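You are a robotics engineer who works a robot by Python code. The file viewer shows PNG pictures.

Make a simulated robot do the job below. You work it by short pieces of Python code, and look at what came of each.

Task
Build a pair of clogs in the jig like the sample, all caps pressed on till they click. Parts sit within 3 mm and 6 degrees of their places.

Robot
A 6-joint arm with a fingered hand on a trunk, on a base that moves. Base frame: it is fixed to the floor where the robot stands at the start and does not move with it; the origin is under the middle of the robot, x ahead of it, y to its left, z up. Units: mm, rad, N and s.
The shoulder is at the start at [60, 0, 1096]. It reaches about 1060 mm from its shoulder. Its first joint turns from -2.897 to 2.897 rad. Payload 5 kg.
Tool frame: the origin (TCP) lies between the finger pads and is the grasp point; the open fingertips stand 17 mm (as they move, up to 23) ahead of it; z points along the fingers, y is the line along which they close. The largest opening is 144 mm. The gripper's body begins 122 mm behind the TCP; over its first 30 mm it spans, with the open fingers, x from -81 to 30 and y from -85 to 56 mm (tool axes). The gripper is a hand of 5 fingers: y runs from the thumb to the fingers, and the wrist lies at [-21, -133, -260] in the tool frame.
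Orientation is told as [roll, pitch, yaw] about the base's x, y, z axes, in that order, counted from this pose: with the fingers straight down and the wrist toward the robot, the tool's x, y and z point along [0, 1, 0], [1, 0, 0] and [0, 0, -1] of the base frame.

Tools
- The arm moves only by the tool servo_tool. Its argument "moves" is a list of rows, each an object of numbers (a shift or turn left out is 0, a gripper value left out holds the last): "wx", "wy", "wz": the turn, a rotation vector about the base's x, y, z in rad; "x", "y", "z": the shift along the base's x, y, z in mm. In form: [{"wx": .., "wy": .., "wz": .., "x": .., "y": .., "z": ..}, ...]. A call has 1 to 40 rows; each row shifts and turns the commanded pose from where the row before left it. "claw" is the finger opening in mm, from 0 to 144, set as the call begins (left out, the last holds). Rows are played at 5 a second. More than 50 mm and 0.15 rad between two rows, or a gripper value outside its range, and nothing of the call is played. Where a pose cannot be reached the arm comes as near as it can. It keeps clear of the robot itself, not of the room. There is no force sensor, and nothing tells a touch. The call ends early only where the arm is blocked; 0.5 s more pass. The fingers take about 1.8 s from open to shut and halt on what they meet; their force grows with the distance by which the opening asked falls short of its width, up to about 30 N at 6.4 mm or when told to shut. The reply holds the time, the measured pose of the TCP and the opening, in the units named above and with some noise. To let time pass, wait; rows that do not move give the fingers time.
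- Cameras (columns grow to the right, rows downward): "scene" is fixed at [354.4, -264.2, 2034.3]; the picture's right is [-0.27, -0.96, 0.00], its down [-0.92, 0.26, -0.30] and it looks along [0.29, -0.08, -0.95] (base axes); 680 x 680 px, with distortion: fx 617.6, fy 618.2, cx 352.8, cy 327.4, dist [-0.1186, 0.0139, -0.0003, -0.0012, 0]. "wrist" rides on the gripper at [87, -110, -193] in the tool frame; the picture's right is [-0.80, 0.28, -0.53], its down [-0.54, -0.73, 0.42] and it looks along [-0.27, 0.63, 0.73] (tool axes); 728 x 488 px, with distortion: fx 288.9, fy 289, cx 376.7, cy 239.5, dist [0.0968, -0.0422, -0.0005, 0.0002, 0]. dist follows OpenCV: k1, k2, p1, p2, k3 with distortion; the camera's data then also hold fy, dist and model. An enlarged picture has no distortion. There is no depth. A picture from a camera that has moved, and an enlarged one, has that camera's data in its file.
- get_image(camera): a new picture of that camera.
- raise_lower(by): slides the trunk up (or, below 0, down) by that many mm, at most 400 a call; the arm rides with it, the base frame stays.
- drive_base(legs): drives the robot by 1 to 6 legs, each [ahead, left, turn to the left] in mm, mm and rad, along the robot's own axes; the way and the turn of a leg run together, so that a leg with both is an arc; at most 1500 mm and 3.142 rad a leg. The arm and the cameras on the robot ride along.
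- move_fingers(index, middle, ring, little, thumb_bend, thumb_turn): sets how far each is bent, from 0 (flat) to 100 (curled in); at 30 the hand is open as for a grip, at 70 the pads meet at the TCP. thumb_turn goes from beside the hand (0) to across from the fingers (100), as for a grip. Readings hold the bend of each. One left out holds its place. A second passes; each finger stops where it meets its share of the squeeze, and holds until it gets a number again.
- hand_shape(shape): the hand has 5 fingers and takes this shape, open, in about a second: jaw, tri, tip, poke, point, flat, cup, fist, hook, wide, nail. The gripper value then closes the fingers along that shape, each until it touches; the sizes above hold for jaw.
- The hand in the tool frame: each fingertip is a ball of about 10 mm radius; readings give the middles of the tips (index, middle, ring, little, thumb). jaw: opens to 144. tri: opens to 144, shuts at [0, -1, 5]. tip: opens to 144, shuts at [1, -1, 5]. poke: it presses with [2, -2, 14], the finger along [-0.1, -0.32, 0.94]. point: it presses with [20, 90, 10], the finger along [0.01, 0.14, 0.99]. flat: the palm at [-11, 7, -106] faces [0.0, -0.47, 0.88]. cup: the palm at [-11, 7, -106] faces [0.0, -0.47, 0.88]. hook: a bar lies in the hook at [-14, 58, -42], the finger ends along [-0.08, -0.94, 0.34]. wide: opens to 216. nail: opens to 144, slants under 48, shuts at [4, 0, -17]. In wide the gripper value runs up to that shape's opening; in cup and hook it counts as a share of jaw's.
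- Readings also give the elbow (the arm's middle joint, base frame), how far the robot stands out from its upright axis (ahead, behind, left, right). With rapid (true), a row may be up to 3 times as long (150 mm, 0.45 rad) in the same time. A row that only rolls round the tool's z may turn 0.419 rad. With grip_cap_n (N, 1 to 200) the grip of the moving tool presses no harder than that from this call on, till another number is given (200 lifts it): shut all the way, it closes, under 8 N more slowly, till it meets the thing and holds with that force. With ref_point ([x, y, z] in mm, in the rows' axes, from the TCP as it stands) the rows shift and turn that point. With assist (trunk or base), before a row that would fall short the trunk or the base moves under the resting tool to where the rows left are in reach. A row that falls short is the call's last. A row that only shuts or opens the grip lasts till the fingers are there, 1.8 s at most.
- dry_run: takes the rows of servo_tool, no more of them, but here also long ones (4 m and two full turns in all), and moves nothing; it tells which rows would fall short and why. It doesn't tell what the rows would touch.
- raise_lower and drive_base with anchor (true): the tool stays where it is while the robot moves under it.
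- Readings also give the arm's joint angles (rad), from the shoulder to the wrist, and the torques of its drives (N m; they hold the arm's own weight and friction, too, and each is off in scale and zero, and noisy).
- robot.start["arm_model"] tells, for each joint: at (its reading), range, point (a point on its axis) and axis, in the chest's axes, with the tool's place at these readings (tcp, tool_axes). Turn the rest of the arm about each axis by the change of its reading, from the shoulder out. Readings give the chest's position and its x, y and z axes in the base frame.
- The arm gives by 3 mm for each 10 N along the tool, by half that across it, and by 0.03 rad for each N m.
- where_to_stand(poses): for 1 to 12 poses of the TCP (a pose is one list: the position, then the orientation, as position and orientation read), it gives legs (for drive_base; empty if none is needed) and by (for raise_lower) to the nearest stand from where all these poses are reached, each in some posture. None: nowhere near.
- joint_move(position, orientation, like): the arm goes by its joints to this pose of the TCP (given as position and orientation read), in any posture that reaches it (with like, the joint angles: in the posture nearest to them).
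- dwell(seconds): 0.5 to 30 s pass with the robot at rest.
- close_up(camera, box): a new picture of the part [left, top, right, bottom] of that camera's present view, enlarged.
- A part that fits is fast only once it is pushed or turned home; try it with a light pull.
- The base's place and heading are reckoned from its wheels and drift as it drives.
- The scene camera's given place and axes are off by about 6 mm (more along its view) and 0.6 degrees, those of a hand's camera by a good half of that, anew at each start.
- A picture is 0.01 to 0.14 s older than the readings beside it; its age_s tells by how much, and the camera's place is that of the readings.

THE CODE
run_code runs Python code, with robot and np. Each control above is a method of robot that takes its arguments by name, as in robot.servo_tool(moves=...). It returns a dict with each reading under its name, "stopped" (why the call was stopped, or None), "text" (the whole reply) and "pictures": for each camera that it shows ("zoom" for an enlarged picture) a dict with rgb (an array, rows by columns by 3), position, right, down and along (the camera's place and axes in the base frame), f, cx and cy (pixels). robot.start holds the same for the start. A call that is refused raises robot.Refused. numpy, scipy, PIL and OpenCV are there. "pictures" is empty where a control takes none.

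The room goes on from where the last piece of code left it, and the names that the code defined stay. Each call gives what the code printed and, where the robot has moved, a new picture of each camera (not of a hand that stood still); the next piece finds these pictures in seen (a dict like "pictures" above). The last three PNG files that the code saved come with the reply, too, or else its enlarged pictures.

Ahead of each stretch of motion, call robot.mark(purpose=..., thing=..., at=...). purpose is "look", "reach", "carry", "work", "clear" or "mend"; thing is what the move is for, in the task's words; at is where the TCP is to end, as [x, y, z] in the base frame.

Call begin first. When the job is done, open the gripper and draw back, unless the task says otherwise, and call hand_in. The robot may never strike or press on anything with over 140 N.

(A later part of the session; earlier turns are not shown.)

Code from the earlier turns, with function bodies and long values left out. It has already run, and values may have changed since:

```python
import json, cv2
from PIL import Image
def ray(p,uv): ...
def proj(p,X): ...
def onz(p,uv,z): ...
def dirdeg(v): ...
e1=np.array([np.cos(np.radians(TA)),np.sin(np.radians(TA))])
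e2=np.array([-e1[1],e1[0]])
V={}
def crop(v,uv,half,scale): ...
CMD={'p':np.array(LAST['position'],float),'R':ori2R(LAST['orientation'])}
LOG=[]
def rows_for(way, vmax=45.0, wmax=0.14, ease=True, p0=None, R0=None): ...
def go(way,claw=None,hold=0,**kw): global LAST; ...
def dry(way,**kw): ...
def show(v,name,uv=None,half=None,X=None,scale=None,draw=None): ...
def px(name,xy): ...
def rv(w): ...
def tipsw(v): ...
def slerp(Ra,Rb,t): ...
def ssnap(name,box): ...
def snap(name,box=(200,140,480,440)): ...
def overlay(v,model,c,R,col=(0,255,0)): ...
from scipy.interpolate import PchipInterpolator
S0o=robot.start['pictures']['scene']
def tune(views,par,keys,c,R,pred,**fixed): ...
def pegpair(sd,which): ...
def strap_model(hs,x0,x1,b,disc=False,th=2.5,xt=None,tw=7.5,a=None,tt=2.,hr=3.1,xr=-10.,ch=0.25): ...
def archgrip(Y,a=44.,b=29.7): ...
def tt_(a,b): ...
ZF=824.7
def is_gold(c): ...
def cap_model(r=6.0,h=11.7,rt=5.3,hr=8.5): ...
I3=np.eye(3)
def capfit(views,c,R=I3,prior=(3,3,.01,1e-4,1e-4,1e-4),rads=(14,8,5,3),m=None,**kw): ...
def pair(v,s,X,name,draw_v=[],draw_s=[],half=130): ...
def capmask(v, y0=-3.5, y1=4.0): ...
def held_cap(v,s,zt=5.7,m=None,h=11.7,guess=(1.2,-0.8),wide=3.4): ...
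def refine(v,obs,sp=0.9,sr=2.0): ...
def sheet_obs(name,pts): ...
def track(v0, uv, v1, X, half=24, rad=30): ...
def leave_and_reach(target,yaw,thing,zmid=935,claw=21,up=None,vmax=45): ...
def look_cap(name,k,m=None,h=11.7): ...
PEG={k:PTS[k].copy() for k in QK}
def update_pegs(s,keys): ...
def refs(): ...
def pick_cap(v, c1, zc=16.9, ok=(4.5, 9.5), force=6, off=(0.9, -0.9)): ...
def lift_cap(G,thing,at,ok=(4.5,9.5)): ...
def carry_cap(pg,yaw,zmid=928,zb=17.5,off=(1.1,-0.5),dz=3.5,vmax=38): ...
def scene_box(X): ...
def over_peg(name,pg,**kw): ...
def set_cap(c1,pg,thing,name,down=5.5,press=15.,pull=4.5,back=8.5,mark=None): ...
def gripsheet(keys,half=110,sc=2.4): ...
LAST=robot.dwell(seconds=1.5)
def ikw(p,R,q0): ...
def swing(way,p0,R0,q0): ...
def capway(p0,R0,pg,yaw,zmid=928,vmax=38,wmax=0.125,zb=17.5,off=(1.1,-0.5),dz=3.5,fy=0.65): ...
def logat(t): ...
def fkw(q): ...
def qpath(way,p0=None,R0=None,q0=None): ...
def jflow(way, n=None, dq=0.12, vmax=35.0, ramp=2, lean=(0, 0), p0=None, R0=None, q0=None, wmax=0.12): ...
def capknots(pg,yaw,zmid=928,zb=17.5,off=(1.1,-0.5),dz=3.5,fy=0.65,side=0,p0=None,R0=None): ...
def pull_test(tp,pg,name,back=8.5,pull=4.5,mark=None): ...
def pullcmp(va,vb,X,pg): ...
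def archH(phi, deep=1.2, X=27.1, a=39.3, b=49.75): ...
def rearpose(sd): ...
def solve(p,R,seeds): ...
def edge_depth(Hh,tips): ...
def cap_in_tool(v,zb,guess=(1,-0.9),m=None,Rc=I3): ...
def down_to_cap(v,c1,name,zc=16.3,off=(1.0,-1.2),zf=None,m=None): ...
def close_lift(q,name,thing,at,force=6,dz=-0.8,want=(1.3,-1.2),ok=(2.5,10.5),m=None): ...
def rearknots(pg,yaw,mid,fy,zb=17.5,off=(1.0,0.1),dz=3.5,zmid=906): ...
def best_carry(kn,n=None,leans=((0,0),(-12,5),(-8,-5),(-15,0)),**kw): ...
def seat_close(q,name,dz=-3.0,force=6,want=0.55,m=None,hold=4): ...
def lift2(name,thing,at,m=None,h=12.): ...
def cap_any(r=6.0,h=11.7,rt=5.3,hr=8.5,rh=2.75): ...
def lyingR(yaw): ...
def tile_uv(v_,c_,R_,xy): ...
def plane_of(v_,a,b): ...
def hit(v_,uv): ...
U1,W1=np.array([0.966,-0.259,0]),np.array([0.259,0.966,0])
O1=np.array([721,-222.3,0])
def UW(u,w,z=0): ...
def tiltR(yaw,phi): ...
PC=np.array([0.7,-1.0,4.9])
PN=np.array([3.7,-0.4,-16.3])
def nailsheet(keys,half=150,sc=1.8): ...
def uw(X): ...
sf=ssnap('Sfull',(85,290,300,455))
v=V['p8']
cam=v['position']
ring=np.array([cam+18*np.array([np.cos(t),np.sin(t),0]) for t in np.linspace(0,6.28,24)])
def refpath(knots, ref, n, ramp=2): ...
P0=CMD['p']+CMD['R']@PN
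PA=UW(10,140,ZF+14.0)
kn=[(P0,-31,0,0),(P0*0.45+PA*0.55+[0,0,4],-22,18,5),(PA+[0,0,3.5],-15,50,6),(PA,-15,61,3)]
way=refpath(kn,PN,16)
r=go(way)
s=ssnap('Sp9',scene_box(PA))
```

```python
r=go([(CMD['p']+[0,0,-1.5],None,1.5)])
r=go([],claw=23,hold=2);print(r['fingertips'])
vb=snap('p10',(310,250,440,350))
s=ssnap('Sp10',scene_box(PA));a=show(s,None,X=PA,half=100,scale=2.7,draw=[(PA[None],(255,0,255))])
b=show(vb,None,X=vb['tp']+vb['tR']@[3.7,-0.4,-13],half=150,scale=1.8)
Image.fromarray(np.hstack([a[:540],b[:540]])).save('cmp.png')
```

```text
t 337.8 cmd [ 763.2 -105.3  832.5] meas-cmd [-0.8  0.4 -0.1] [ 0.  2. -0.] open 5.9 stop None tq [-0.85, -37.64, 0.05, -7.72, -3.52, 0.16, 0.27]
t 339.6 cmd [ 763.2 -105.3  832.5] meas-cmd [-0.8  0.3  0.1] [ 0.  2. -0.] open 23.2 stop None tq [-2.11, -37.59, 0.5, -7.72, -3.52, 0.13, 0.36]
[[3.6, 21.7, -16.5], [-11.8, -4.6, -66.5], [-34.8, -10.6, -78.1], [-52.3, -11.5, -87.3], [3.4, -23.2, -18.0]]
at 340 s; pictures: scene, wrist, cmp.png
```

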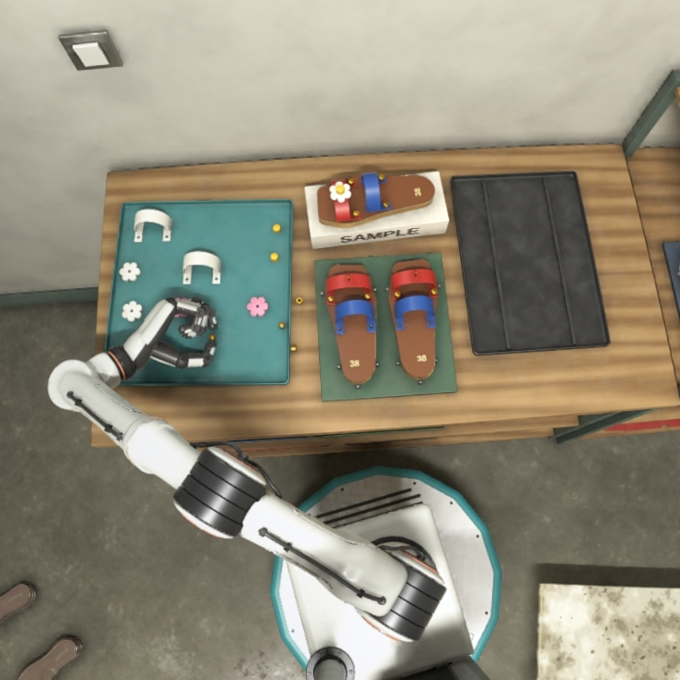

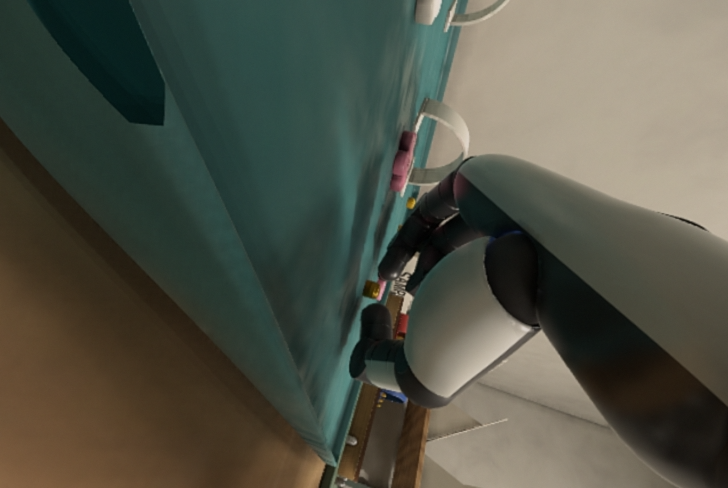

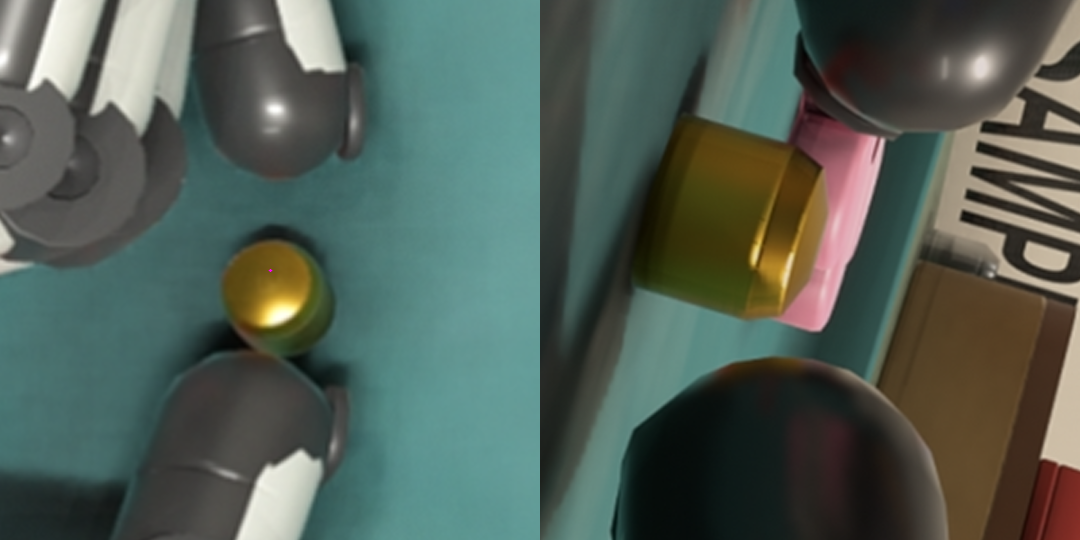

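```python
s=ssnap('Sp10b',(130,275,242,387));v=V['p10']
c=show(s,'hand',X=v['tp']+v['tR']@[-10,-5,-62],half=250,scale=2.2,draw=[(tipsw(v),(255,0,255))])
print(v['tR'].T@(s['position']-v['tp'])/np.linalg.norm(s['position']-v['tp']))
Pc=onz(s,proj(s,PA)[0]+(np.array([272,285])-270)/2.7,ZF+11.3);print('cap A',Pc,uw(Pc))
```

```text
[-0.92 -0.27 -0.27]
cap A [765.84 -89.09 836.  ] [  8.8 140.3 836. ]
at 340 s; pictures: hand.png
```

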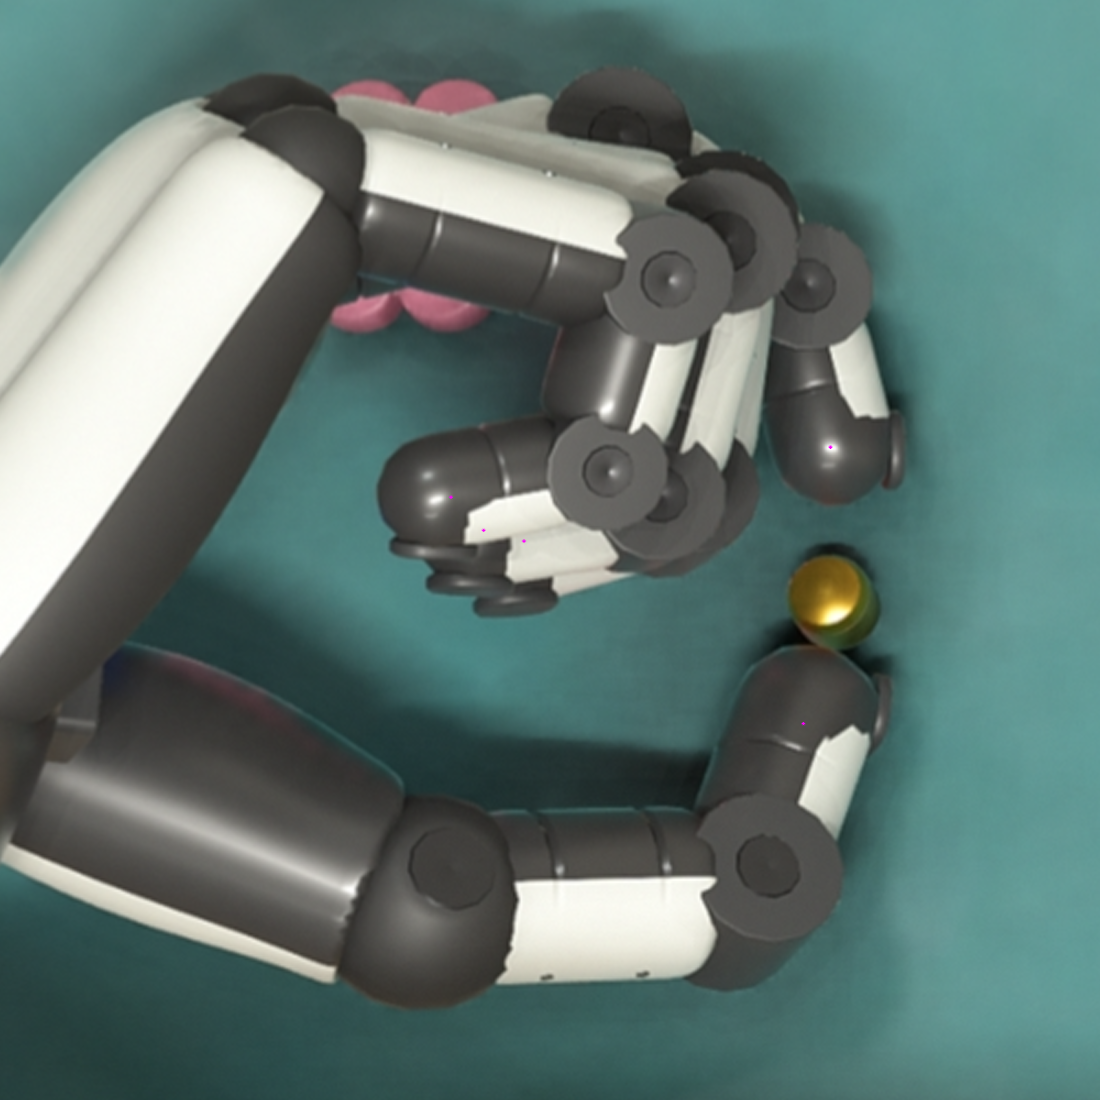

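```python
def onx(xy,x):
    o,d=ray(s,px('hand',xy));o=v['tR'].T@(o-v['tp']);d=v['tR'].T@d;return (o+d*(x-o[0])/d[0]).round(1)
J={}
for k,xy,xf,xc in [('iD',(810,284),-3,6),('iP',(620,130),-1,9),('tI',(768,865),-8,3),('tM',(427,903),2,2),('lP',(669,279),-65,-56),('lD',(608,470),-61,-53),('rP',(727,238),-47,-37),('rD',(660,496),-44,-35.5),('mP',(735,222),-23,-13),('mD',(697,492),-21,-12),('lM',(305,165),-60,-60)]:
    q=onx(xy,xf);q[0]=xc;J[k]=q;print(k,q)
```

```text
iD [  6.   45.4 -23.2]
iP [  9.   66.3 -53.9]
tI [  3.  -49.1 -25.1]
tM [  2.  -58.5 -73.4]
lP [-56.   22.1 -61.2]
lD [-53.   -6.9 -67.1]
rP [-37.   35.8 -48.3]
rD [-35.5  -4.6 -54.8]
mP [-13.   46.7 -40.9]
mD [-12.    3.9 -43.3]
lM [ -60.    32.6 -113.5]
at 340 s; pictures: none, as the robot has not moved
```

```python
from scipy.spatial import cKDTree
def hand_caps(kind,opening):
    t=np.clip((opening-7)/16,0,2);L=lambda a,b:np.array(a)+(np.array(b)-np.array(a))*t
    if kind=='nail':
        it,iD,iP=L([4.7,13,-15.5],[3.6,21.7,-16.5]),L([6,37,-21.5],[6,45.4,-23.2]),L([9,60,-51],[9,66.3,-53.9])
        tt,tI,tM=L([3,-15.3,-17.7],[3.4,-23.2,-18]),L([3,-41,-25],[3,-49.1,-25.1]),L([2,-54,-72],[2,-58.5,-73.4])
    else:
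        it,iD,iP=L([1.6,12.3,5.7],[1,21,5.6]),L([3.5,27,-14],[3,35,-15]),L([8,52,-42],[8,58,-45])
        tt,tI,tM=L([0.2,-14.8,4.3],[0,-22.5,4.2]),L([0.5,-28,-19],[0.5,-34,-20]),L([1,-46,-64],[1,-50,-66])
    iM=np.array([17,55,-112.]);mP,mD,mt=L([-13,40,-41],[-13,46.7,-40.9]),L([-12,-1,-51],[-12,3.9,-43.3]),L([-12,-4,-77],[-12,-4.6,-66.5])
    rP,rD=L([-37,29,-49],[-37,35.8,-48.3]),L([-35.5,-9,-62],[-35.5,-4.6,-54.8]);lP,lD=L([-56,17,-63],[-56,22.1,-61.2]),L([-53,-11,-73],[-53,-6.9,-67.1])
    S=[(it,iD,9.3),(iD,iD,11.5),(iD,iP,10),(iP,iP,12.5),(iP,iM,11),(tt,tI,11),(tI,tI,13.5),(tI,tM,12),(tM,tM,15),(tM,[-5,-65,-130],21),(mP,mP,12.5),(mP,mD,9.8),(mD,mD,11.5),(mD,mt,9.3),(mP,[-12,55,-110],11),(rP,rP,12.5),(rP,rD,9.6),(rD,rD,11),(rP,[-37,47,-110],11),(lP,lP,11.5),(lP,lD,9),(lD,lD,10.5),(lP,[-62,33,-113],10.5),([-68,25,-120],[-66,-40,-165],15),([18,45,-118],[14,-30,-170],16),([87,-110,-193],[93,-123,-208],16)]
    P=[];Rr=[];N=[]
    for i,(a,b,r_) in enumerate(S):
        a,b=np.array(a,float),np.array(b,float);n=max(1,int(np.linalg.norm(b-a)/2.5));P+=[a+(b-a)*k/n for k in range(n+1)];Rr+=[r_]*(n+1);N+=[i]*(n+1)
    return np.array(P),np.array(Rr),np.array(N)
SEG='idist iDIP imid iPIP iprox tdist tIP tprox tMCP tmeta mPIP mmid mDIP mdist mprox rPIP rmid rDIP rprox lPIP lmid lDIP lprox palm- palm+ cam'.split()
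def arch_pts(c,R,a,b,x0=13.5,x1=40.7):
    t=np.linspace(0,np.pi,110);P=np.array([[x,(a-k)*np.cos(q),(b-k)*np.sin(q)] for x in np.linspace(x0,x1,15) for q in t for k in (0,3)]);return P@R.T+c
def cyl_pts(c,r,h): return np.array([[c[0]+rr*np.cos(q),c[1]+rr*np.sin(q),c[2]+z] for q in np.linspace(0,6.28,16) for z in np.linspace(0,h,6) for rr in (r,r/2)])
def frontpose(sd):
    l,r_=PEG['q%s_fl'%sd],PEG['q%s_fr'%sd];return (l+r_)/2,rv([0,0,np.radians(dirdeg(l-r_)-90)])
def obstacles(skip=(),capped=(),flowers=()):
    O={}
    for sd in 'LR':
        c,R=rearpose(sd);O['blue'+sd]=arch_pts(c-[0,0,8.2],R,39.3,49.75)
        c,R=frontpose(sd);c=c-[0,0,8.2];O['red'+sd]=arch_pts(c,R,45,30.5)
        if 'pin'+sd not in skip: O['pin'+sd]=cyl_pts(c+R@[26.8,0,31],2,17)
        if sd in flowers: O['flower'+sd]=np.vstack([cyl_pts(c+R@[26.8,0,32],23,8),cyl_pts(c+R@[26.8,0,40],8.5,12)])
    for k,p in PEG.items():
        if k in skip: continue
        O[k]=cyl_pts(p-[0,0,8.4],6,11.7) if (k[3]=='f' or k in capped) else cyl_pts(p-[0,0,8.4],2.2,8.4)
    names=sum([[k]*len(p) for k,p in O.items()],[]);return cKDTree(np.vstack(list(O.values()))),names
def clear(ob,hand,p,R):
    P,Rr,N=hand;d,i=ob[0].query(P@R.T+p);d=d-Rr;j=d.argmin();return round(float(d[j]),1),SEG[N[j]],ob[1][i[j]]
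hn=[hand_caps('nail',7),hand_caps('nail',17)]
qs=[np.array([0.35,0.2,0,1.9,0.35,1.3,-2.2]),np.array([-0.3,0.1,0,2.1,-0.8,1.0,2.0])]
for k in ('qL_rl','qL_rr','qR_rl','qR_rr'):
  for capped in ((),[x for x in PEG if x!=k]):
    ob=obstacles(skip=(k,),capped=capped);res=[]
    for yaw in list(range(-135,-70,5))+list(range(45,105,5)):
        for ph in (0,10,20,28) if yaw>0 else (0,-10,-20):
            R=tiltR(yaw,ph);p=PEG[k]+[0,0,-8.4+2.8+11.3]-R@PN
            c=min(clear(ob,h,p,R) for h in hn);res.append((c,yaw,ph,p,R))
    res.sort(key=lambda r:-r[0][0]);print(k,'others capped' if capped else 'bare');n=0;seen_=set()
    for c,yaw,ph,p,R in res:
        if (ph,yaw>0) in seen_ or c[0]<-2: continue
        q,e=ikw(p,R,qs[0] if yaw>0 else qs[1])
        if e<0.5 and abs(q[6])<2.95: print('   ',yaw,ph,c,q.round(2));seen_.add((ph,yaw>0))
```

```text
qL_rl bare
    80 28 (6.5, 'idist', 'blueL') [ 0.37  0.07  0.    2.2   0.78  1.02 -2.91]
    -100 -20 (6.3, 'imid', 'blueL') [-0.28  0.13  0.    2.13 -1.2   1.28  2.28]
    -105 -10 (5.0, 'tdist', 'blueL') [-0.24  0.23  0.    1.96 -1.1   1.48  2.03]
    80 20 (4.1, 'mDIP', 'blueL') [ 0.36  0.13  0.    2.09  0.61  1.11 -2.73]
    -110 0 (3.7, 'tdist', 'blueL') [-0.19  0.34  0.    1.79 -1.06  1.69  1.81]
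    80 10 (0.9, 'mDIP', 'blueL') [ 0.34  0.22  0.    1.95  0.43  1.26 -2.56]
    80 0 (-1.0, 'mDIP', 'blueL') [ 0.33  0.33  0.    1.81  0.28  1.43 -2.45]
qL_rl others capped
    -100 -20 (5.6, 'iDIP', 'qL_rr') [-0.28  0.13  0.    2.13 -1.2   1.28  2.28]
    -105 -10 (5.0, 'tdist', 'blueL') [-0.24  0.23  0.    1.96 -1.1   1.48  2.03]
    70 28 (4.4, 'idist', 'blueL') [ 0.34  0.    0.    2.27  0.9   0.84 -2.77]
    -110 0 (3.7, 'tdist', 'blueL') [-0.19  0.34  0.    1.79 -1.06  1.69  1.81]
    70 20 (3.4, 'mDIP', 'blueL') [ 0.34  0.07  0.    2.16  0.71  0.95 -2.58]
    80 10 (0.9, 'mDIP', 'blueL') [ 0.34  0.22  0.    1.95  0.43  1.26 -2.56]
    80 0 (-1.0, 'mDIP', 'blueL') [ 0.33  0.33  0.    1.81  0.28  1.43 -2.45]
qL_rr bare
    -105 -20 (5.5, 'iDIP', 'qR_rl') [-0.15  0.11  0.    2.17 -1.2   1.25  2.28]
    -105 -10 (3.5, 'tprox', 'blueL') [-0.11  0.17  0.    2.04 -1.12  1.38  2.  ]
    -75 0 (-0.8, 'idist', 'blueL') [-0.07  0.08  0.    2.13 -1.11  1.13  1.56]
qL_rr others capped
    -110 -20 (1.5, 'iDIP', 'qR_rl') [-0.16  0.14  0.    2.12 -1.19  1.32  2.3 ]
    -105 -10 (0.4, 'iDIP', 'qR_rl') [-0.11  0.17  0.    2.04 -1.12  1.38  2.  ]
    -75 0 (-0.8, 'idist', 'blueL') [-0.07  0.08  0.    2.13 -1.11  1.13  1.56]
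qR_rl bare
    80 20 (4.1, 'mDIP', 'blueR') [ 0.61  0.21  0.    1.98  0.46  1.32 -2.93]
    -100 -20 (3.2, 'tIP', 'qL_rr') [-0.    0.03  0.    2.26 -1.23  1.07  2.22]
    -100 -10 (3.1, 'imid', 'blueR') [ 0.01  0.1   0.    2.12 -1.13  1.21  1.93]
    80 10 (0.8, 'mDIP', 'blueR') [ 0.58  0.3   0.    1.85  0.29  1.45 -2.77]
    65 28 (0.4, 'iDIP', 'blueL') [ 0.61  0.05  0.    2.21  0.79  1.   -2.9 ]
    -105 0 (-0.1, 'tIP', 'blueL') [ 0.03  0.23  0.    1.95 -1.09  1.46  1.71]
    80 0 (-1.1, 'mDIP', 'blueR') [ 0.55  0.4   0.    1.71  0.14  1.61 -2.65]
qR_rl others capped
    80 10 (0.2, 'iDIP', 'qL_rr') [ 0.58  0.3   0.    1.85  0.29  1.45 -2.77]
    65 20 (0.1, 'iDIP', 'qL_rr') [ 0.6   0.12  0.    2.1   0.62  1.1  -2.72]
    -95 -20 (-0.2, 'tIP', 'qL_rr') [ 0.02 -0.    0.    2.29 -1.24  0.98  2.19]
    65 28 (-0.6, 'iDIP', 'qL_rr') [ 0.61  0.05  0.    2.21  0.79  1.   -2.9 ]
    80 0 (-1.1, 'mDIP', 'blueR') [ 0.55  0.4   0.    1.71  0.14  1.61 -2.65]
    -105 0 (-1.4, 'tIP', 'qL_rr') [ 0.03  0.23  0.    1.95 -1.09  1.46  1.71]
    -100 -10 (-1.4, 'tIP', 'qL_rr') [ 0.01  0.1   0.    2.12 -1.13  1.21  1.93]
qR_rr bare
    -105 -20 (5.8, 'idist', 'blueR') [ 0.14  0.04  0.    2.24 -1.24  1.03  2.19]
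    -100 -10 (4.8, 'idist', 'blueR') [ 0.16  0.09  0.    2.14 -1.14  1.11  1.87]
    -95 0 (3.8, 'idist', 'blueR') [ 0.17  0.15  0.    2.04 -1.1   1.22  1.59]
qR_rr others capped
    -95 -20 (3.6, 'idist', 'blueR') [ 0.19 -0.02  0.    2.31 -1.25  0.85  2.13]
    -95 -10 (3.4, 'tIP', 'qR_rl') [ 0.18  0.06  0.    2.18 -1.14  1.03  1.83]
    -95 0 (3.2, 'tIP', 'qR_rl') [ 0.17  0.15  0.    2.04 -1.1   1.22  1.59]
at 340 s; pictures: none, as the robot has not moved
```

```python
def hand_caps(kind,opening):
    t=np.clip((opening-7)/16,0,2);L=lambda a,b:np.array(a)+(np.array(b)-np.array(a))*t
    if kind=='nail':
        it,iD,iP=L([4.7,13,-15.5],[3.6,21.7,-16.5]),L([6,37,-21.5],[6,45.4,-23.2]),L([9,60,-51],[9,66.3,-53.9])
        tt,tI,tM=L([3,-15.3,-17.7],[3.4,-23.2,-18]),L([3,-41,-25],[3,-49.1,-25.1]),L([2,-54,-72],[2,-58.5,-73.4])
    else:
        it,iD,iP=L([1.6,12.3,5.7],[1,21,5.6]),L([3.5,27,-14],[3,35,-15]),L([8,52,-42],[8,58,-45])
        tt,tI,tM=L([0.2,-14.8,4.3],[0,-22.5,4.2]),L([0.5,-28,-19],[0.5,-34,-20]),L([1,-46,-64],[1,-50,-66])
    iM=np.array([17,55,-112.]);mP,mD,mt=L([-13,40,-41],[-13,46.7,-40.9]),L([-12,-1,-51],[-12,3.9,-43.3]),L([-12,-4,-77],[-12,-4.6,-66.5])
    rP,rD=L([-37,29,-49],[-37,35.8,-48.3]),L([-35.5,-9,-62],[-35.5,-4.6,-54.8]);lP,lD=L([-56,17,-63],[-56,22.1,-61.2]),L([-53,-11,-73],[-53,-6.9,-67.1])
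    S=[(it,iD,9.2),(iD,None,9.4),(iD,iP,9.8),(iP,None,10.5),(iP,iM,10.5),(tt,tI,10.8),(tI,None,11.2),(tI,tM,12),(tM,tM,14.5),(tM,[-5,-65,-130],21),(mP,None,10.6),(mP,mD,9.6),(mD,None,9.6),(mD,mt,9.2),(mP,[-12,55,-110],10.5),(rP,None,10.5),(rP,rD,9.5),(rD,None,9.3),(rP,[-37,47,-110],10.5),(lP,None,9.5),(lP,lD,9),(lD,None,8.8),(lP,[-62,33,-113],10),([-68,25,-120],[-66,-40,-165],15),([18,45,-118],[14,-30,-170],16),([89,-116,-200],[92,-120,-205],15)]
    P=[];Rr=[];N=[]
    for i,(a,b,r_) in enumerate(S):
        a=np.array(a,float)
        if b is None: Q=[a+[x*(r_-1),(r_-1)*np.cos(q),(r_-1)*np.sin(q)] for x in (-1,-.5,0,.5,1) for q in np.linspace(0,6.28,22)];r_=1.
        else: b=np.array(b,float);n=max(1,int(np.linalg.norm(b-a)/2.5));Q=[a+(b-a)*k/n for k in range(n+1)]
        P+=Q;Rr+=[r_]*len(Q);N+=[i]*len(Q)
    return np.array(P),np.array(Rr),np.array(N)
hn=[hand_caps('nail',7),hand_caps('nail',15)]
for k in ('qL_rl','qL_rr','qR_rl','qR_rr'):
  for capped in ((),[x for x in PEG if x!=k]):
    ob=obstacles(skip=(k,),capped=capped);print(k,'capped' if capped else 'bare')
    for ph in (0,-8):
        row=[]
        for yaw in (-120,-115,-110,-105,-100,-95,-90,-85):
            R=tiltR(yaw,ph);p=PEG[k]+[0,0,-8.4+2.8+11.3]-R@PN
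            c=min(clear(ob,h,p,R) for h in hn);row.append('%d:%.1f %s/%s'%(yaw,c[0],c[1],c[2]))
        print('  ',ph,' | '.join(row))
```

```text
qL_rl bare
   0 -120:1.6 tdist/blueL | -115:2.8 tdist/blueL | -110:3.9 tdist/blueL | -105:1.8 iPIP/blueL | -100:-1.7 imid/blueL | -95:-6.4 imid/blueL | -90:-8.7 imid/blueL | -85:-9.0 imid/blueL
   -8 -120:1.8 tdist/blueL | -115:2.9 tdist/blueL | -110:4.1 tdist/blueL | -105:5.2 tdist/blueL | -100:1.6 iPIP/blueL | -95:-2.8 imid/blueL | -90:-7.4 imid/blueL | -85:-9.2 imid/blueL
qL_rl capped
   0 -120:1.6 tdist/blueL | -115:2.8 tdist/blueL | -110:3.9 tdist/blueL | -105:1.8 iPIP/blueL | -100:-1.7 imid/blueL | -95:-6.4 imid/blueL | -90:-8.7 imid/blueL | -85:-9.0 imid/blueL
   -8 -120:1.8 tdist/blueL | -115:2.9 tdist/blueL | -110:4.1 tdist/blueL | -105:5.2 tdist/blueL | -100:1.6 iPIP/blueL | -95:-2.8 imid/blueL | -90:-7.4 imid/blueL | -85:-9.2 imid/blueL
qL_rr bare
   0 -120:-11.6 tprox/blueL | -115:-9.4 tprox/blueL | -110:-5.1 tprox/blueL | -105:-0.8 tprox/blueL | -100:-0.2 imid/blueR | -95:-2.8 imid/blueR | -90:-2.7 imid/blueR | -85:-1.6 imid/blueR
   -8 -120:-9.6 tprox/blueL | -115:-5.6 tprox/blueL | -110:-1.4 tprox/blueL | -105:2.8 tprox/blueL | -100:0.2 iPIP/blueR | -95:-0.8 imid/blueR | -90:-2.8 imid/blueR | -85:-2.1 imid/blueR
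qL_rr capped
   0 -120:-11.6 tprox/blueL | -115:-9.4 tprox/blueL | -110:-5.1 tprox/blueL | -105:-0.8 tprox/blueL | -100:-0.2 imid/blueR | -95:-2.8 imid/blueR | -90:-2.7 imid/blueR | -85:-1.6 imid/blueR
   -8 -120:-9.6 tprox/blueL | -115:-5.6 tprox/blueL | -110:-1.4 tprox/blueL | -105:2.5 imid/qR_rl | -100:0.2 iPIP/blueR | -95:-0.8 imid/blueR | -90:-2.8 imid/blueR | -85:-2.1 imid/blueR
qR_rl bare
   0 -120:-2.4 tprox/blueL | -115:-2.5 tprox/blueL | -110:-0.9 tprox/blueL | -105:0.0 tIP/blueL | -100:-1.2 imid/blueR | -95:-5.9 imid/blueR | -90:-9.1 imid/blueR | -85:-9.2 imid/blueR
   -8 -120:-2.7 tprox/blueL | -115:-2.3 tprox/blueL | -110:-0.2 tprox/blueL | -105:0.5 tIP/blueL | -100:1.9 iPIP/blueR | -95:-2.3 imid/blueR | -90:-7.0 imid/blueR | -85:-9.0 imid/blueR
qR_rl capped
   0 -120:-2.4 tprox/blueL | -115:-2.5 tprox/blueL | -110:-0.9 tprox/blueL | -105:0.0 tIP/blueL | -100:-1.2 imid/blueR | -95:-5.9 imid/blueR | -90:-9.1 imid/blueR | -85:-9.2 imid/blueR
   -8 -120:-2.7 tprox/blueL | -115:-2.3 tprox/blueL | -110:-0.2 tprox/blueL | -105:0.3 tprox/qL_rr | -100:0.5 tprox/qL_rr | -95:-2.3 imid/blueR | -90:-7.0 imid/blueR | -85:-9.0 imid/blueR
qR_rr bare
   0 -120:-11.7 tprox/blueR | -115:-9.9 tprox/blueR | -110:-5.5 tprox/blueR | -105:-1.3 tprox/blueR | -100:3.0 tprox/blueR | -95:3.9 idist/blueR | -90:2.8 idist/blueR | -85:1.7 idist/blueR
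   -8 -120:-10.0 tprox/blueR | -115:-6.0 tprox/blueR | -110:-1.9 tprox/blueR | -105:2.4 tprox/blueR | -100:4.9 idist/blueR | -95:3.8 idist/blueR | -90:2.7 idist/blueR | -85:1.6 idist/blueR
qR_rr capped
   0 -120:-11.7 tprox/blueR | -115:-9.9 tprox/blueR | -110:-5.5 tprox/blueR | -105:-1.3 tprox/blueR | -100:3.0 tprox/blueR | -95:3.9 idist/blueR | -90:2.8 idist/blueR | -85:1.7 idist/blueR
   -8 -120:-10.0 tprox/blueR | -115:-6.0 tprox/blueR | -110:-1.9 tprox/blueR | -105:2.4 tprox/blueR | -100:4.8 tprox/qR_rl | -95:3.8 idist/blueR | -90:2.7 idist/blueR | -85:1.6 idist/blueR
at 340 s; pictures: none, as the robot has not moved
```

```python
ht=[hand_caps('tip',7),hand_caps('tip',15)]
for k in ('qL_rl','qL_rr','qR_rl','qR_rr'):
    ob=obstacles(skip=(k,),capped=[x for x in PEG if x!=k]);print(k)
    for kind,hh,ref,zz,phs in (('nail',hn,PN,-8.4+2.8+11.3,(0,8,15)),('tip press',ht[:1],PC,-8.4+11.3,(0,8))):
        for ph in phs:
            row=[]
            for yaw in (60,65,70,75,80,85,90,95):
                R=tiltR(yaw,ph);p=PEG[k]+[0,0,zz]-R@ref
                c=min(clear(ob,h,p,R) for h in hh);row.append('%d:%.1f %s'%(yaw,c[0],c[1]))
            print('  ',kind,ph,' | '.join(row))
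    row=[]
    for yaw in (-120,-115,-110,-105,-100,-95,-90,-85):
        R=tiltR(yaw,0);p=PEG[k]+[0,0,2.9]-R@PC;c=min(clear(ob,h,p,R) for h in ht);row.append('%d:%.1f %s'%(yaw,c[0],c[1]))
    print('   tip 0',' | '.join(row))
```

```text
qL_rl
   nail 0 60:-2.8 mmid | 65:-1.9 mmid | 70:-0.9 mmid | 75:0.0 mDIP | 80:-0.5 tprox | 85:-4.8 tprox | 90:-9.1 tprox | 95:-11.3 tprox
   nail 8 60:-0.5 mDIP | 65:-0.1 mDIP | 70:0.9 mDIP | 75:1.8 mmid | 80:2.5 mmid | 85:-1.0 tprox | 90:-5.2 tprox | 95:-9.1 tprox
   nail 15 60:1.2 mDIP | 65:2.1 mDIP | 70:2.9 mDIP | 75:3.4 mDIP | 80:4.1 mDIP | 85:2.0 tprox | 90:-2.0 tprox | 95:-6.2 tprox
   tip press 0 60:2.4 idist | 65:3.5 idist | 70:4.6 idist | 75:3.7 tprox | 80:0.9 tprox | 85:-1.9 tprox | 90:-4.7 tprox | 95:-7.5 tprox
   tip press 8 60:2.3 idist | 65:3.4 idist | 70:4.5 idist | 75:5.6 idist | 80:5.7 tprox | 85:3.0 tprox | 90:0.3 tprox | 95:-2.5 tprox
   tip 0 -120:0.7 tdist | -115:1.8 tdist | -110:2.9 tdist | -105:1.2 imid | -100:-2.7 imid | -95:-6.5 imid | -90:-8.9 imid | -85:-9.1 imid
qL_rr
   nail 0 60:-9.8 mprox | 65:-10.3 mprox | 70:-9.9 mprox | 75:-10.2 mprox | 80:-10.0 rprox | 85:-10.0 rprox | 90:-9.8 rprox | 95:-10.0 rprox
   nail 8 60:-9.5 mprox | 65:-10.0 mprox | 70:-9.9 mprox | 75:-10.2 mprox | 80:-8.8 mprox | 85:-8.2 rprox | 90:-8.0 rprox | 95:-7.5 rprox
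   nail 15 60:-9.9 mprox | 65:-10.1 mprox | 70:-10.0 mprox | 75:-9.1 mprox | 80:-5.7 mprox | 85:-4.3 rprox | 90:-4.1 rprox | 95:-3.9 rprox
   tip press 0 60:-5.1 imid | 65:-2.9 mprox | 70:-2.6 mprox | 75:-2.3 mprox | 80:-2.0 mprox | 85:-0.9 mprox | 90:-0.5 mPIP | 95:0.2 mPIP
   tip press 8 60:-1.5 mprox | 65:-1.3 mprox | 70:-1.0 mprox | 75:-0.2 mprox | 80:0.4 mPIP | 85:1.0 mPIP | 90:1.6 tdist | 95:0.5 tdist
   tip 0 -120:-10.0 tprox | -115:-7.0 tprox | -110:-4.0 tprox | -105:-0.9 tprox | -100:2.1 tprox | -95:3.6 idist | -90:2.5 idist | -85:1.4 idist
qR_rl
   nail 0 60:-2.9 mmid | 65:-2.0 mmid | 70:-1.0 mmid | 75:-0.1 mDIP | 80:-0.0 tprox | 85:-4.4 tprox | 90:-8.7 tprox | 95:-11.1 tprox
   nail 8 60:-3.2 imid | 65:-0.3 imid | 70:0.8 mDIP | 75:1.7 mmid | 80:2.4 mmid | 85:-0.5 tprox | 90:-4.7 tprox | 95:-8.7 tprox
   nail 15 60:-2.5 imid | 65:-0.2 iPIP | 70:1.0 iDIP | 75:1.7 imid | 80:2.4 imid | 85:2.5 tprox | 90:-1.6 tprox | 95:-5.8 tprox
   tip press 0 60:2.3 idist | 65:3.4 idist | 70:4.5 idist | 75:3.9 tprox | 80:1.2 tprox | 85:-1.6 tprox | 90:-4.5 tprox | 95:-7.2 tprox
   tip press 8 60:2.2 idist | 65:3.3 idist | 70:4.4 idist | 75:5.5 idist | 80:6.0 tprox | 85:3.3 tprox | 90:0.6 tprox | 95:-2.2 tprox
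   tip 0 -120:0.6 tdist | -115:1.7 tdist | -110:2.8 tdist | -105:1.6 imid | -100:-2.3 imid | -95:-6.1 imid | -90:-8.8 imid | -85:-9.3 imid
qR_rr
   nail 0 60:-10.0 mprox | 65:-10.1 mprox | 70:-10.1 mprox | 75:-9.9 mprox | 80:-10.2 rprox | 85:-9.8 rprox | 90:-10.2 rprox | 95:-10.0 rprox
   nail 8 60:-9.7 mprox | 65:-10.2 mprox | 70:-10.2 mprox | 75:-10.3 mprox | 80:-9.2 mprox | 85:-8.3 rprox | 90:-7.9 rprox | 95:-7.6 rprox
   nail 15 60:-10.1 mprox | 65:-9.8 mprox | 70:-9.6 mprox | 75:-9.5 mprox | 80:-6.0 mprox | 85:-4.3 rprox | 90:-4.1 rprox | 95:-3.9 rprox
   tip press 0 60:-5.5 imid | 65:-2.9 mprox | 70:-2.6 mprox | 75:-2.3 mprox | 80:-2.1 mprox | 85:-1.0 mprox | 90:-0.4 mPIP | 95:-0.2 mPIP
   tip press 8 60:-1.5 mprox | 65:-1.3 mprox | 70:-1.0 mprox | 75:-0.3 mprox | 80:0.2 mPIP | 85:1.1 mPIP | 90:1.8 tdist | 95:0.6 tdist
   tip 0 -120:-10.3 tprox | -115:-7.3 tprox | -110:-4.3 tprox | -105:-1.2 tprox | -100:1.8 tprox | -95:3.7 idist | -90:2.6 idist | -85:1.5 idist
at 340 s; pictures: none, as the robot has not moved
```

```python
mC=cap_model(r=6.0,h=10.8,rt=5.15,hr=8.4)
P0=CMD['p']+CMD['R']@PN;PAh=np.r_[Pc[:2],ZF+10.8+14]-[0,1.0,0]
kn=[(P0,-15,61,0),(P0+[0,0,17],-17,55,2),(PAh+[0,0,14],-65,20,8),(PAh+[0,0,6],-106,1,8),(PAh,-110,0,2)]
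way=refpath(kn,PN,21);print(swing(way,CMD['p'],CMD['R'],LAST['joint angles']),dry(way)[:25],len(rows_for(way)[0]))
robot.mark(purpose='reach',thing='gold cap stood up in the tray',at=(way[-1][0]-[0,0,15]).tolist())
r=go(way);print(r['fingertips'],r['joint angles'])
v=snap('q1',(300,240,430,360))
c0=np.r_[Pc[:2],ZF];c1,_=capfit([v],c0,rads=(20,14,8,5,3));print(c1-c0,'in tool',v['tR'].T@(c1-v['tp']),'view-cmd',v['tp']-v['cp'])
show(v,'cmp',X=c1+[0,0,5],half=260,scale=1.6,draw=[overlay(v,mC,c1,I3)])
```

```text
(25, array([ -3.,  19., -45.]), np.float64(0.11)) every row is in reach
fin 25
t 345.0 cmd [762.2 -89.2 833.2] meas-cmd [0.2 1.9 0.7] [0. 1. 1.] open 23.2 stop None tq [-0.99, -36.62, 0.46, -7.74, -1.74, 0.22, 0.07]
[[3.6, 21.7, -16.5], [-11.8, -4.6, -66.5], [-34.8, -10.6, -78.1], [-52.3, -11.5, -87.3], [3.4, -23.2, -18.0]] [-0.55, 0.787, 0.0, 1.159, -1.117, 2.128, 1.787]
fit [767.13 -89.5  824.7 ] rpy [ 0. -0. -0.] n [59] inl 0.69 sd [0.08 0.08 0.01] [0.01 0.01 0.01]
[ 1.29 -0.41  0.  ] in tool [ 4.63 -0.97  7.62] view-cmd [ 0.23  0.36 -0.87]
at 345 s; pictures: scene, wrist, cmp.png
```

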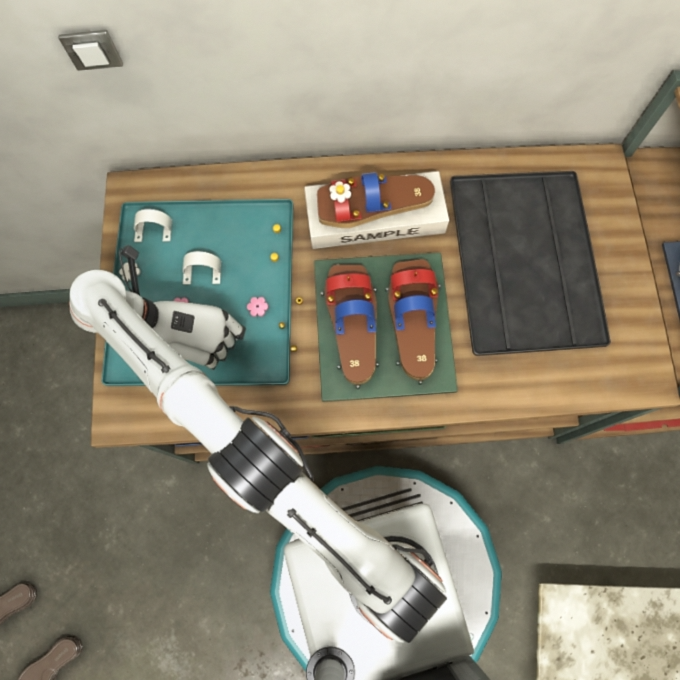

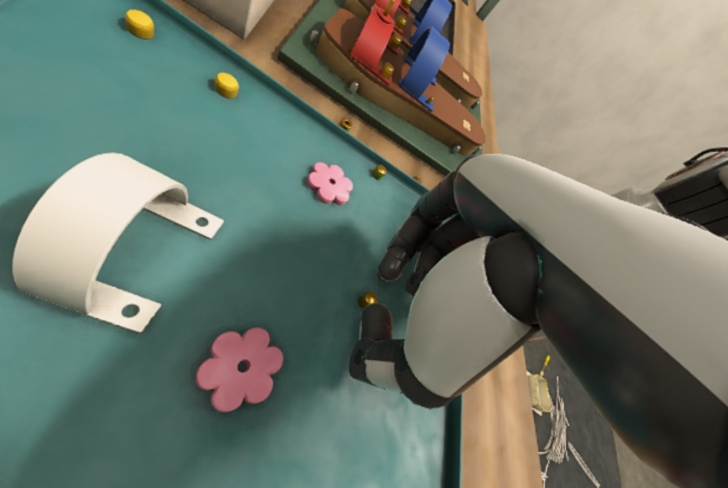

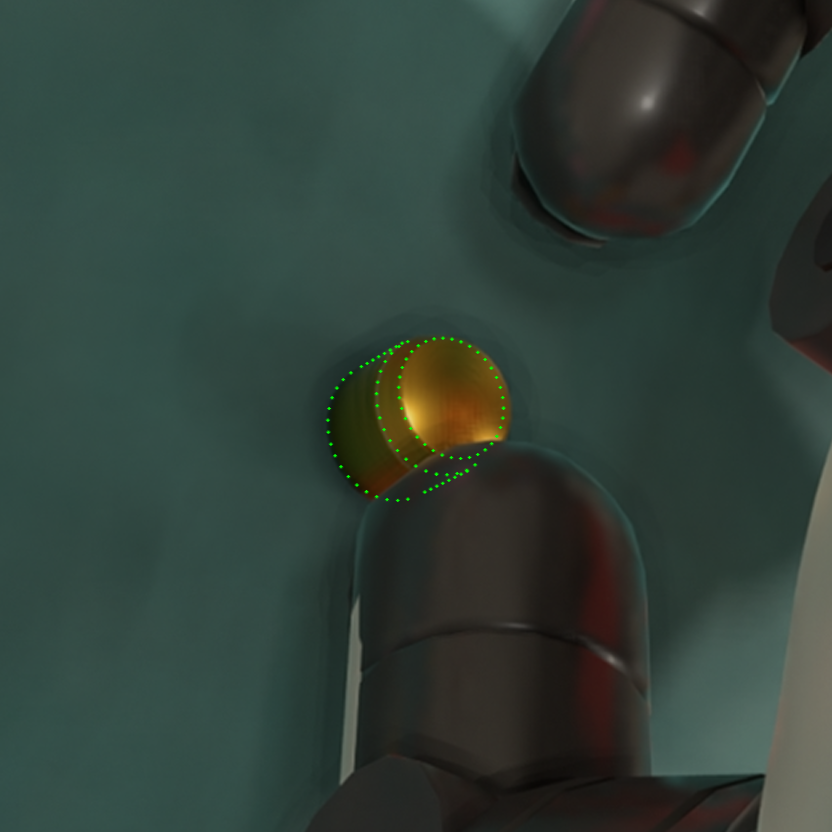

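```python
PN=np.array([4.1,-1.0,-16.3])
def nail_pick(e,name,thing,at,zf=ZF,force=5,ok=(4,11),m=None,lift=10):
    G=CMD['p']+CMD['R']@[e[0]-PN[0],e[1]-PN[1],0];G[2]=zf-7.2
    r=go([(G+[0,0,9],None,5),(G+[0,0,3],None,3),(G,None,1.5)])
    if LOG[-1][3][2]<0.5: r=go([(CMD['p']+[0,0,-1.3],None,1.5)])
    r=go([],claw=0,grip_cap_n=force,hold=4);print(r['fingertips'][0],r['fingertips'][4]);assert ok[0]<r['opening']<ok[1]
    snap(name+'a',(310,250,440,350))
    robot.mark(purpose='carry',thing=thing,at=list(map(float,at)))
    r=go([(CMD['p']+[0,0,lift],None,5)]);print(r['fingertips'][0],r['fingertips'][4])
    vb=snap(name+'b',(310,250,440,350));q=cap_in_tool(vb,-5.5,guess=PN[:2],m=m);print('cap in tool',q.round(2))
    nailsheet([name+'a',name+'b']);return vb,q
pg=PEG['qL_rl']
vb,q=nail_pick(v['tR'].T@(c1-v['tp']),'q2','gold cap',pg+[0,0,-2])
cc=vb['tp']+vb['tR']@q;show(vb,'cmp2',X=cc+[0,0,6],half=150,scale=2.7,draw=[overlay(vb,mC,cc,I3)])
```

```text
t 346.4 cmd [762.7 -89.4 817.5] meas-cmd [-1.2  1.5  0.7] [0. 1. 1.] open 23.5 stop None tq [-2.37, -35.49, 0.34, -7.84, -1.67, 0.25, 0.01]
t 348.5 cmd [762.7 -89.4 817.5] meas-cmd [-1.   1.7  0.6] [2. 0. 1.] open 8.2 stop None tq [-1.9, -35.5, 0.11, -7.21, -1.69, 0.28, 0.02]
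[4.5, 13.4, -15.8] [2.6, -15.9, -18.1]
t 349.4 cmd [762.7 -89.4 827.5] meas-cmd [1.4 1.8 0.3] [2. 0. 1.] open 7.9 stop None tq [-0.75, -35.83, 0.18, -7.71, -1.77, 0.35, 0.05]
[4.5, 13.4, -15.8] [2.6, -15.9, -18.1]
cap in tool [ 3.68  0.2  -5.5 ]
at 349 s; pictures: scene, wrist, cmp.png, cmp2.png
```

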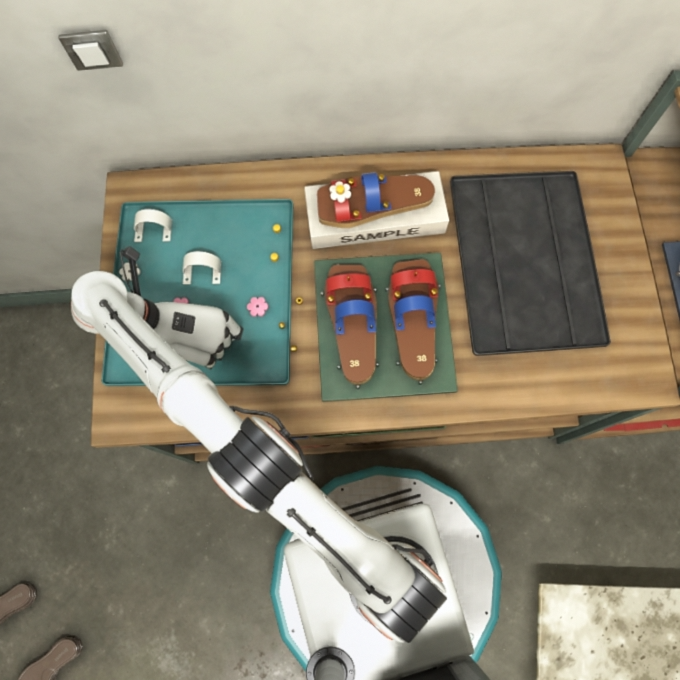

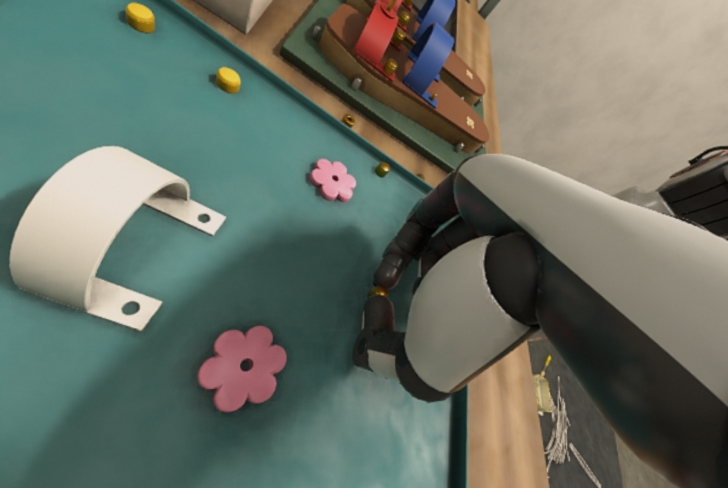

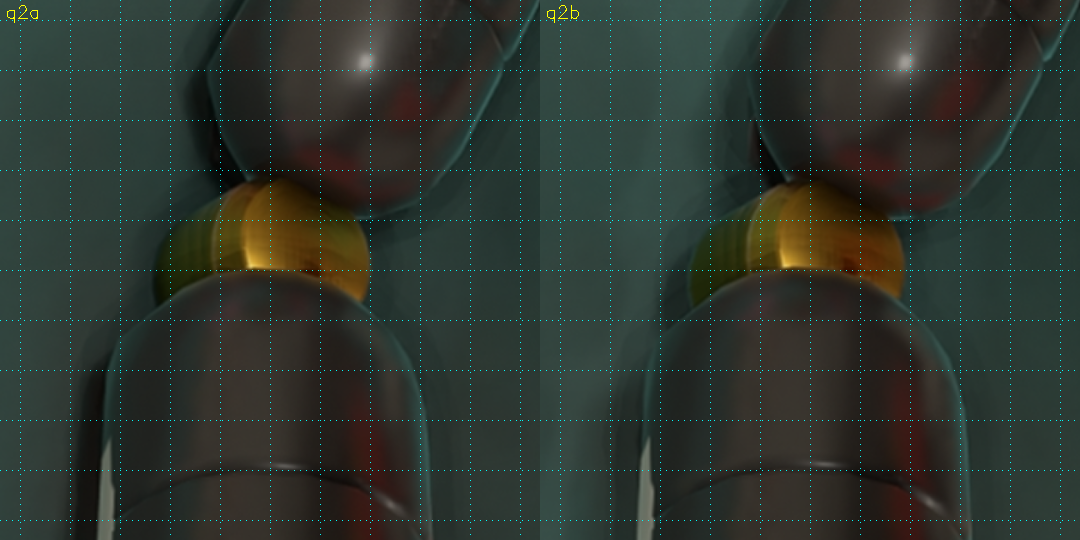

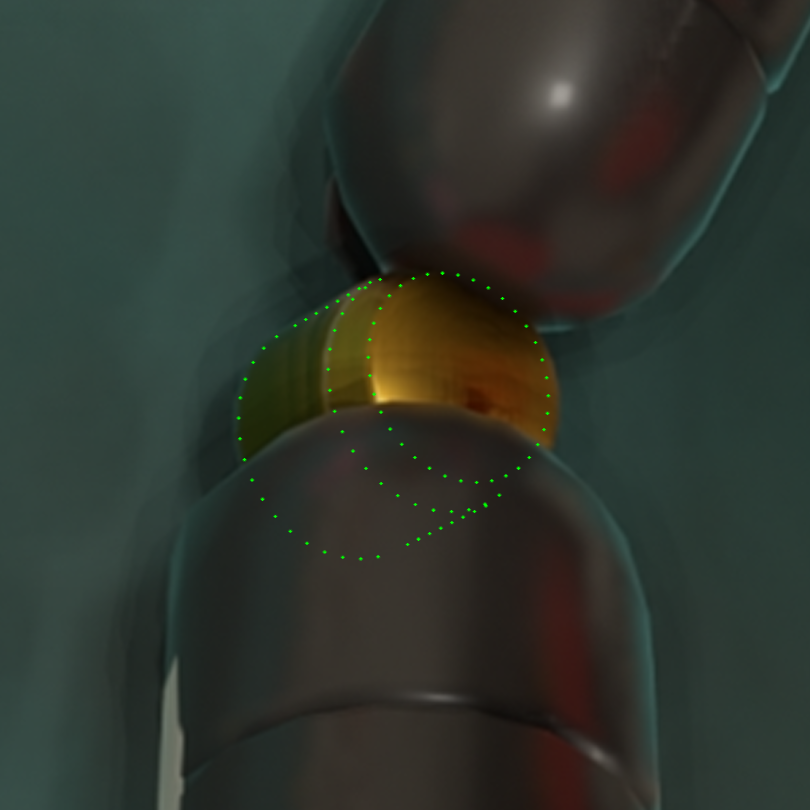

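```python
QN=np.array([4.05,-0.3,-6.3]);CAPPED=[]
def sole_pts():
    P=[]
    for sd in 'LR':
        c,R=rearpose(sd);P+=[c+R@[x,y,z-10.8] for x in np.arange(-120,135,3.) for y in np.arange(-40,41,3.) for z in ((0,) if abs(y)<38 else (0,-6,-12,-20,-28))]
    return np.array(P)
SOLE=(cKDTree(sole_pts()),['sole']*len(sole_pts()))
def pathclear(way,ob,hand):
    c=[min(clear(ob,hand,w[0],w[1]),clear(SOLE,hand,w[0],w[1])) for w in way];return min(c),[x[0] for x in c]
def nail_carry(pg,yaw,ph,mids,q=QN,dz=5.,vmax=30,dq=0.09):
    p0,R0=CMD['p'],CMD['R'];tR=tiltR(yaw,ph);tp=pg+[0,0,dz]-tR@q+[0,-0.8,0];heel=-np.r_[e1,0]
    kn=[(np.array(m[:3],float),slerp(R0,tR,m[3]),*m[4:]) for m in mids]+[(tp+heel*12+np.r_[e2,0]*16+[0,0,7],tR,24),(tp,tR,9)]
    return jflow(kn,dq=dq,vmax=vmax)
way=nail_carry(pg,-110,0,[(757,-112,840,1,14),(718,-215,866,1)])
ob=obstacles(skip=('qL_rl',),capped=CAPPED);print(pathclear(way,ob,hn[0]),swing(way,CMD['p'],CMD['R'],LAST['joint angles']))
assert pathclear(way,ob,hn[0])[0][0]>2.5
r=go(way);print(r['fingertips'][0],r['fingertips'][4],r['joint angles'])
v=snap('q3',(230,130,440,400));s=ssnap('Sq3',scene_box(pg));nailsheet(['q2b','q3'])
q=cap_in_tool(v,QN[2],guess=QN[:2]);cc=v['tp']+v['tR']@q;print('cap in tool',q,'cap-peg',cc-pg)
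a=show(v,None,X=pg,half=420,scale=0.9,draw=[overlay(v,mC,cc,I3),refs()]);b=show(s,None,X=pg,half=150,scale=2.52,draw=[overlay(s,mC,cc,I3),refs()])
n=min(len(a),len(b));Image.fromarray(np.hstack([a[:n],b[:n]])).save('cmp2.png')
```

```text
((5.3, 'tdist', 'blueL'), [168.9, 157.7, 144.0, 126.1, 104.9, 83.5, 62.8, 45.2, 31.2, 23.0, 20.1, 17.6, 14.5, 9.3, 5.3]) (15, array([-74.,   4.,  32.]), np.float64(0.08))
t 353.3 cmd [ 700.  -340.6  871.1] meas-cmd [-1.1  0.4 -0.8] [-4.  1. -6.] open 7.9 stop None tq [-2.38, -25.97, -0.02, -8.45, -2.48, 0.25, 0.17]
[4.5, 13.4, -15.8] [2.6, -15.3, -17.6] [-0.197, 0.326, 0.0, 1.785, -1.073, 1.724, 1.791]
cap in tool [ 4.24 -0.4  -6.3 ] cap-peg [ 0.41 -0.15  5.59]
at 353 s; pictures: scene, wrist, cmp.png, cmp2.png
```

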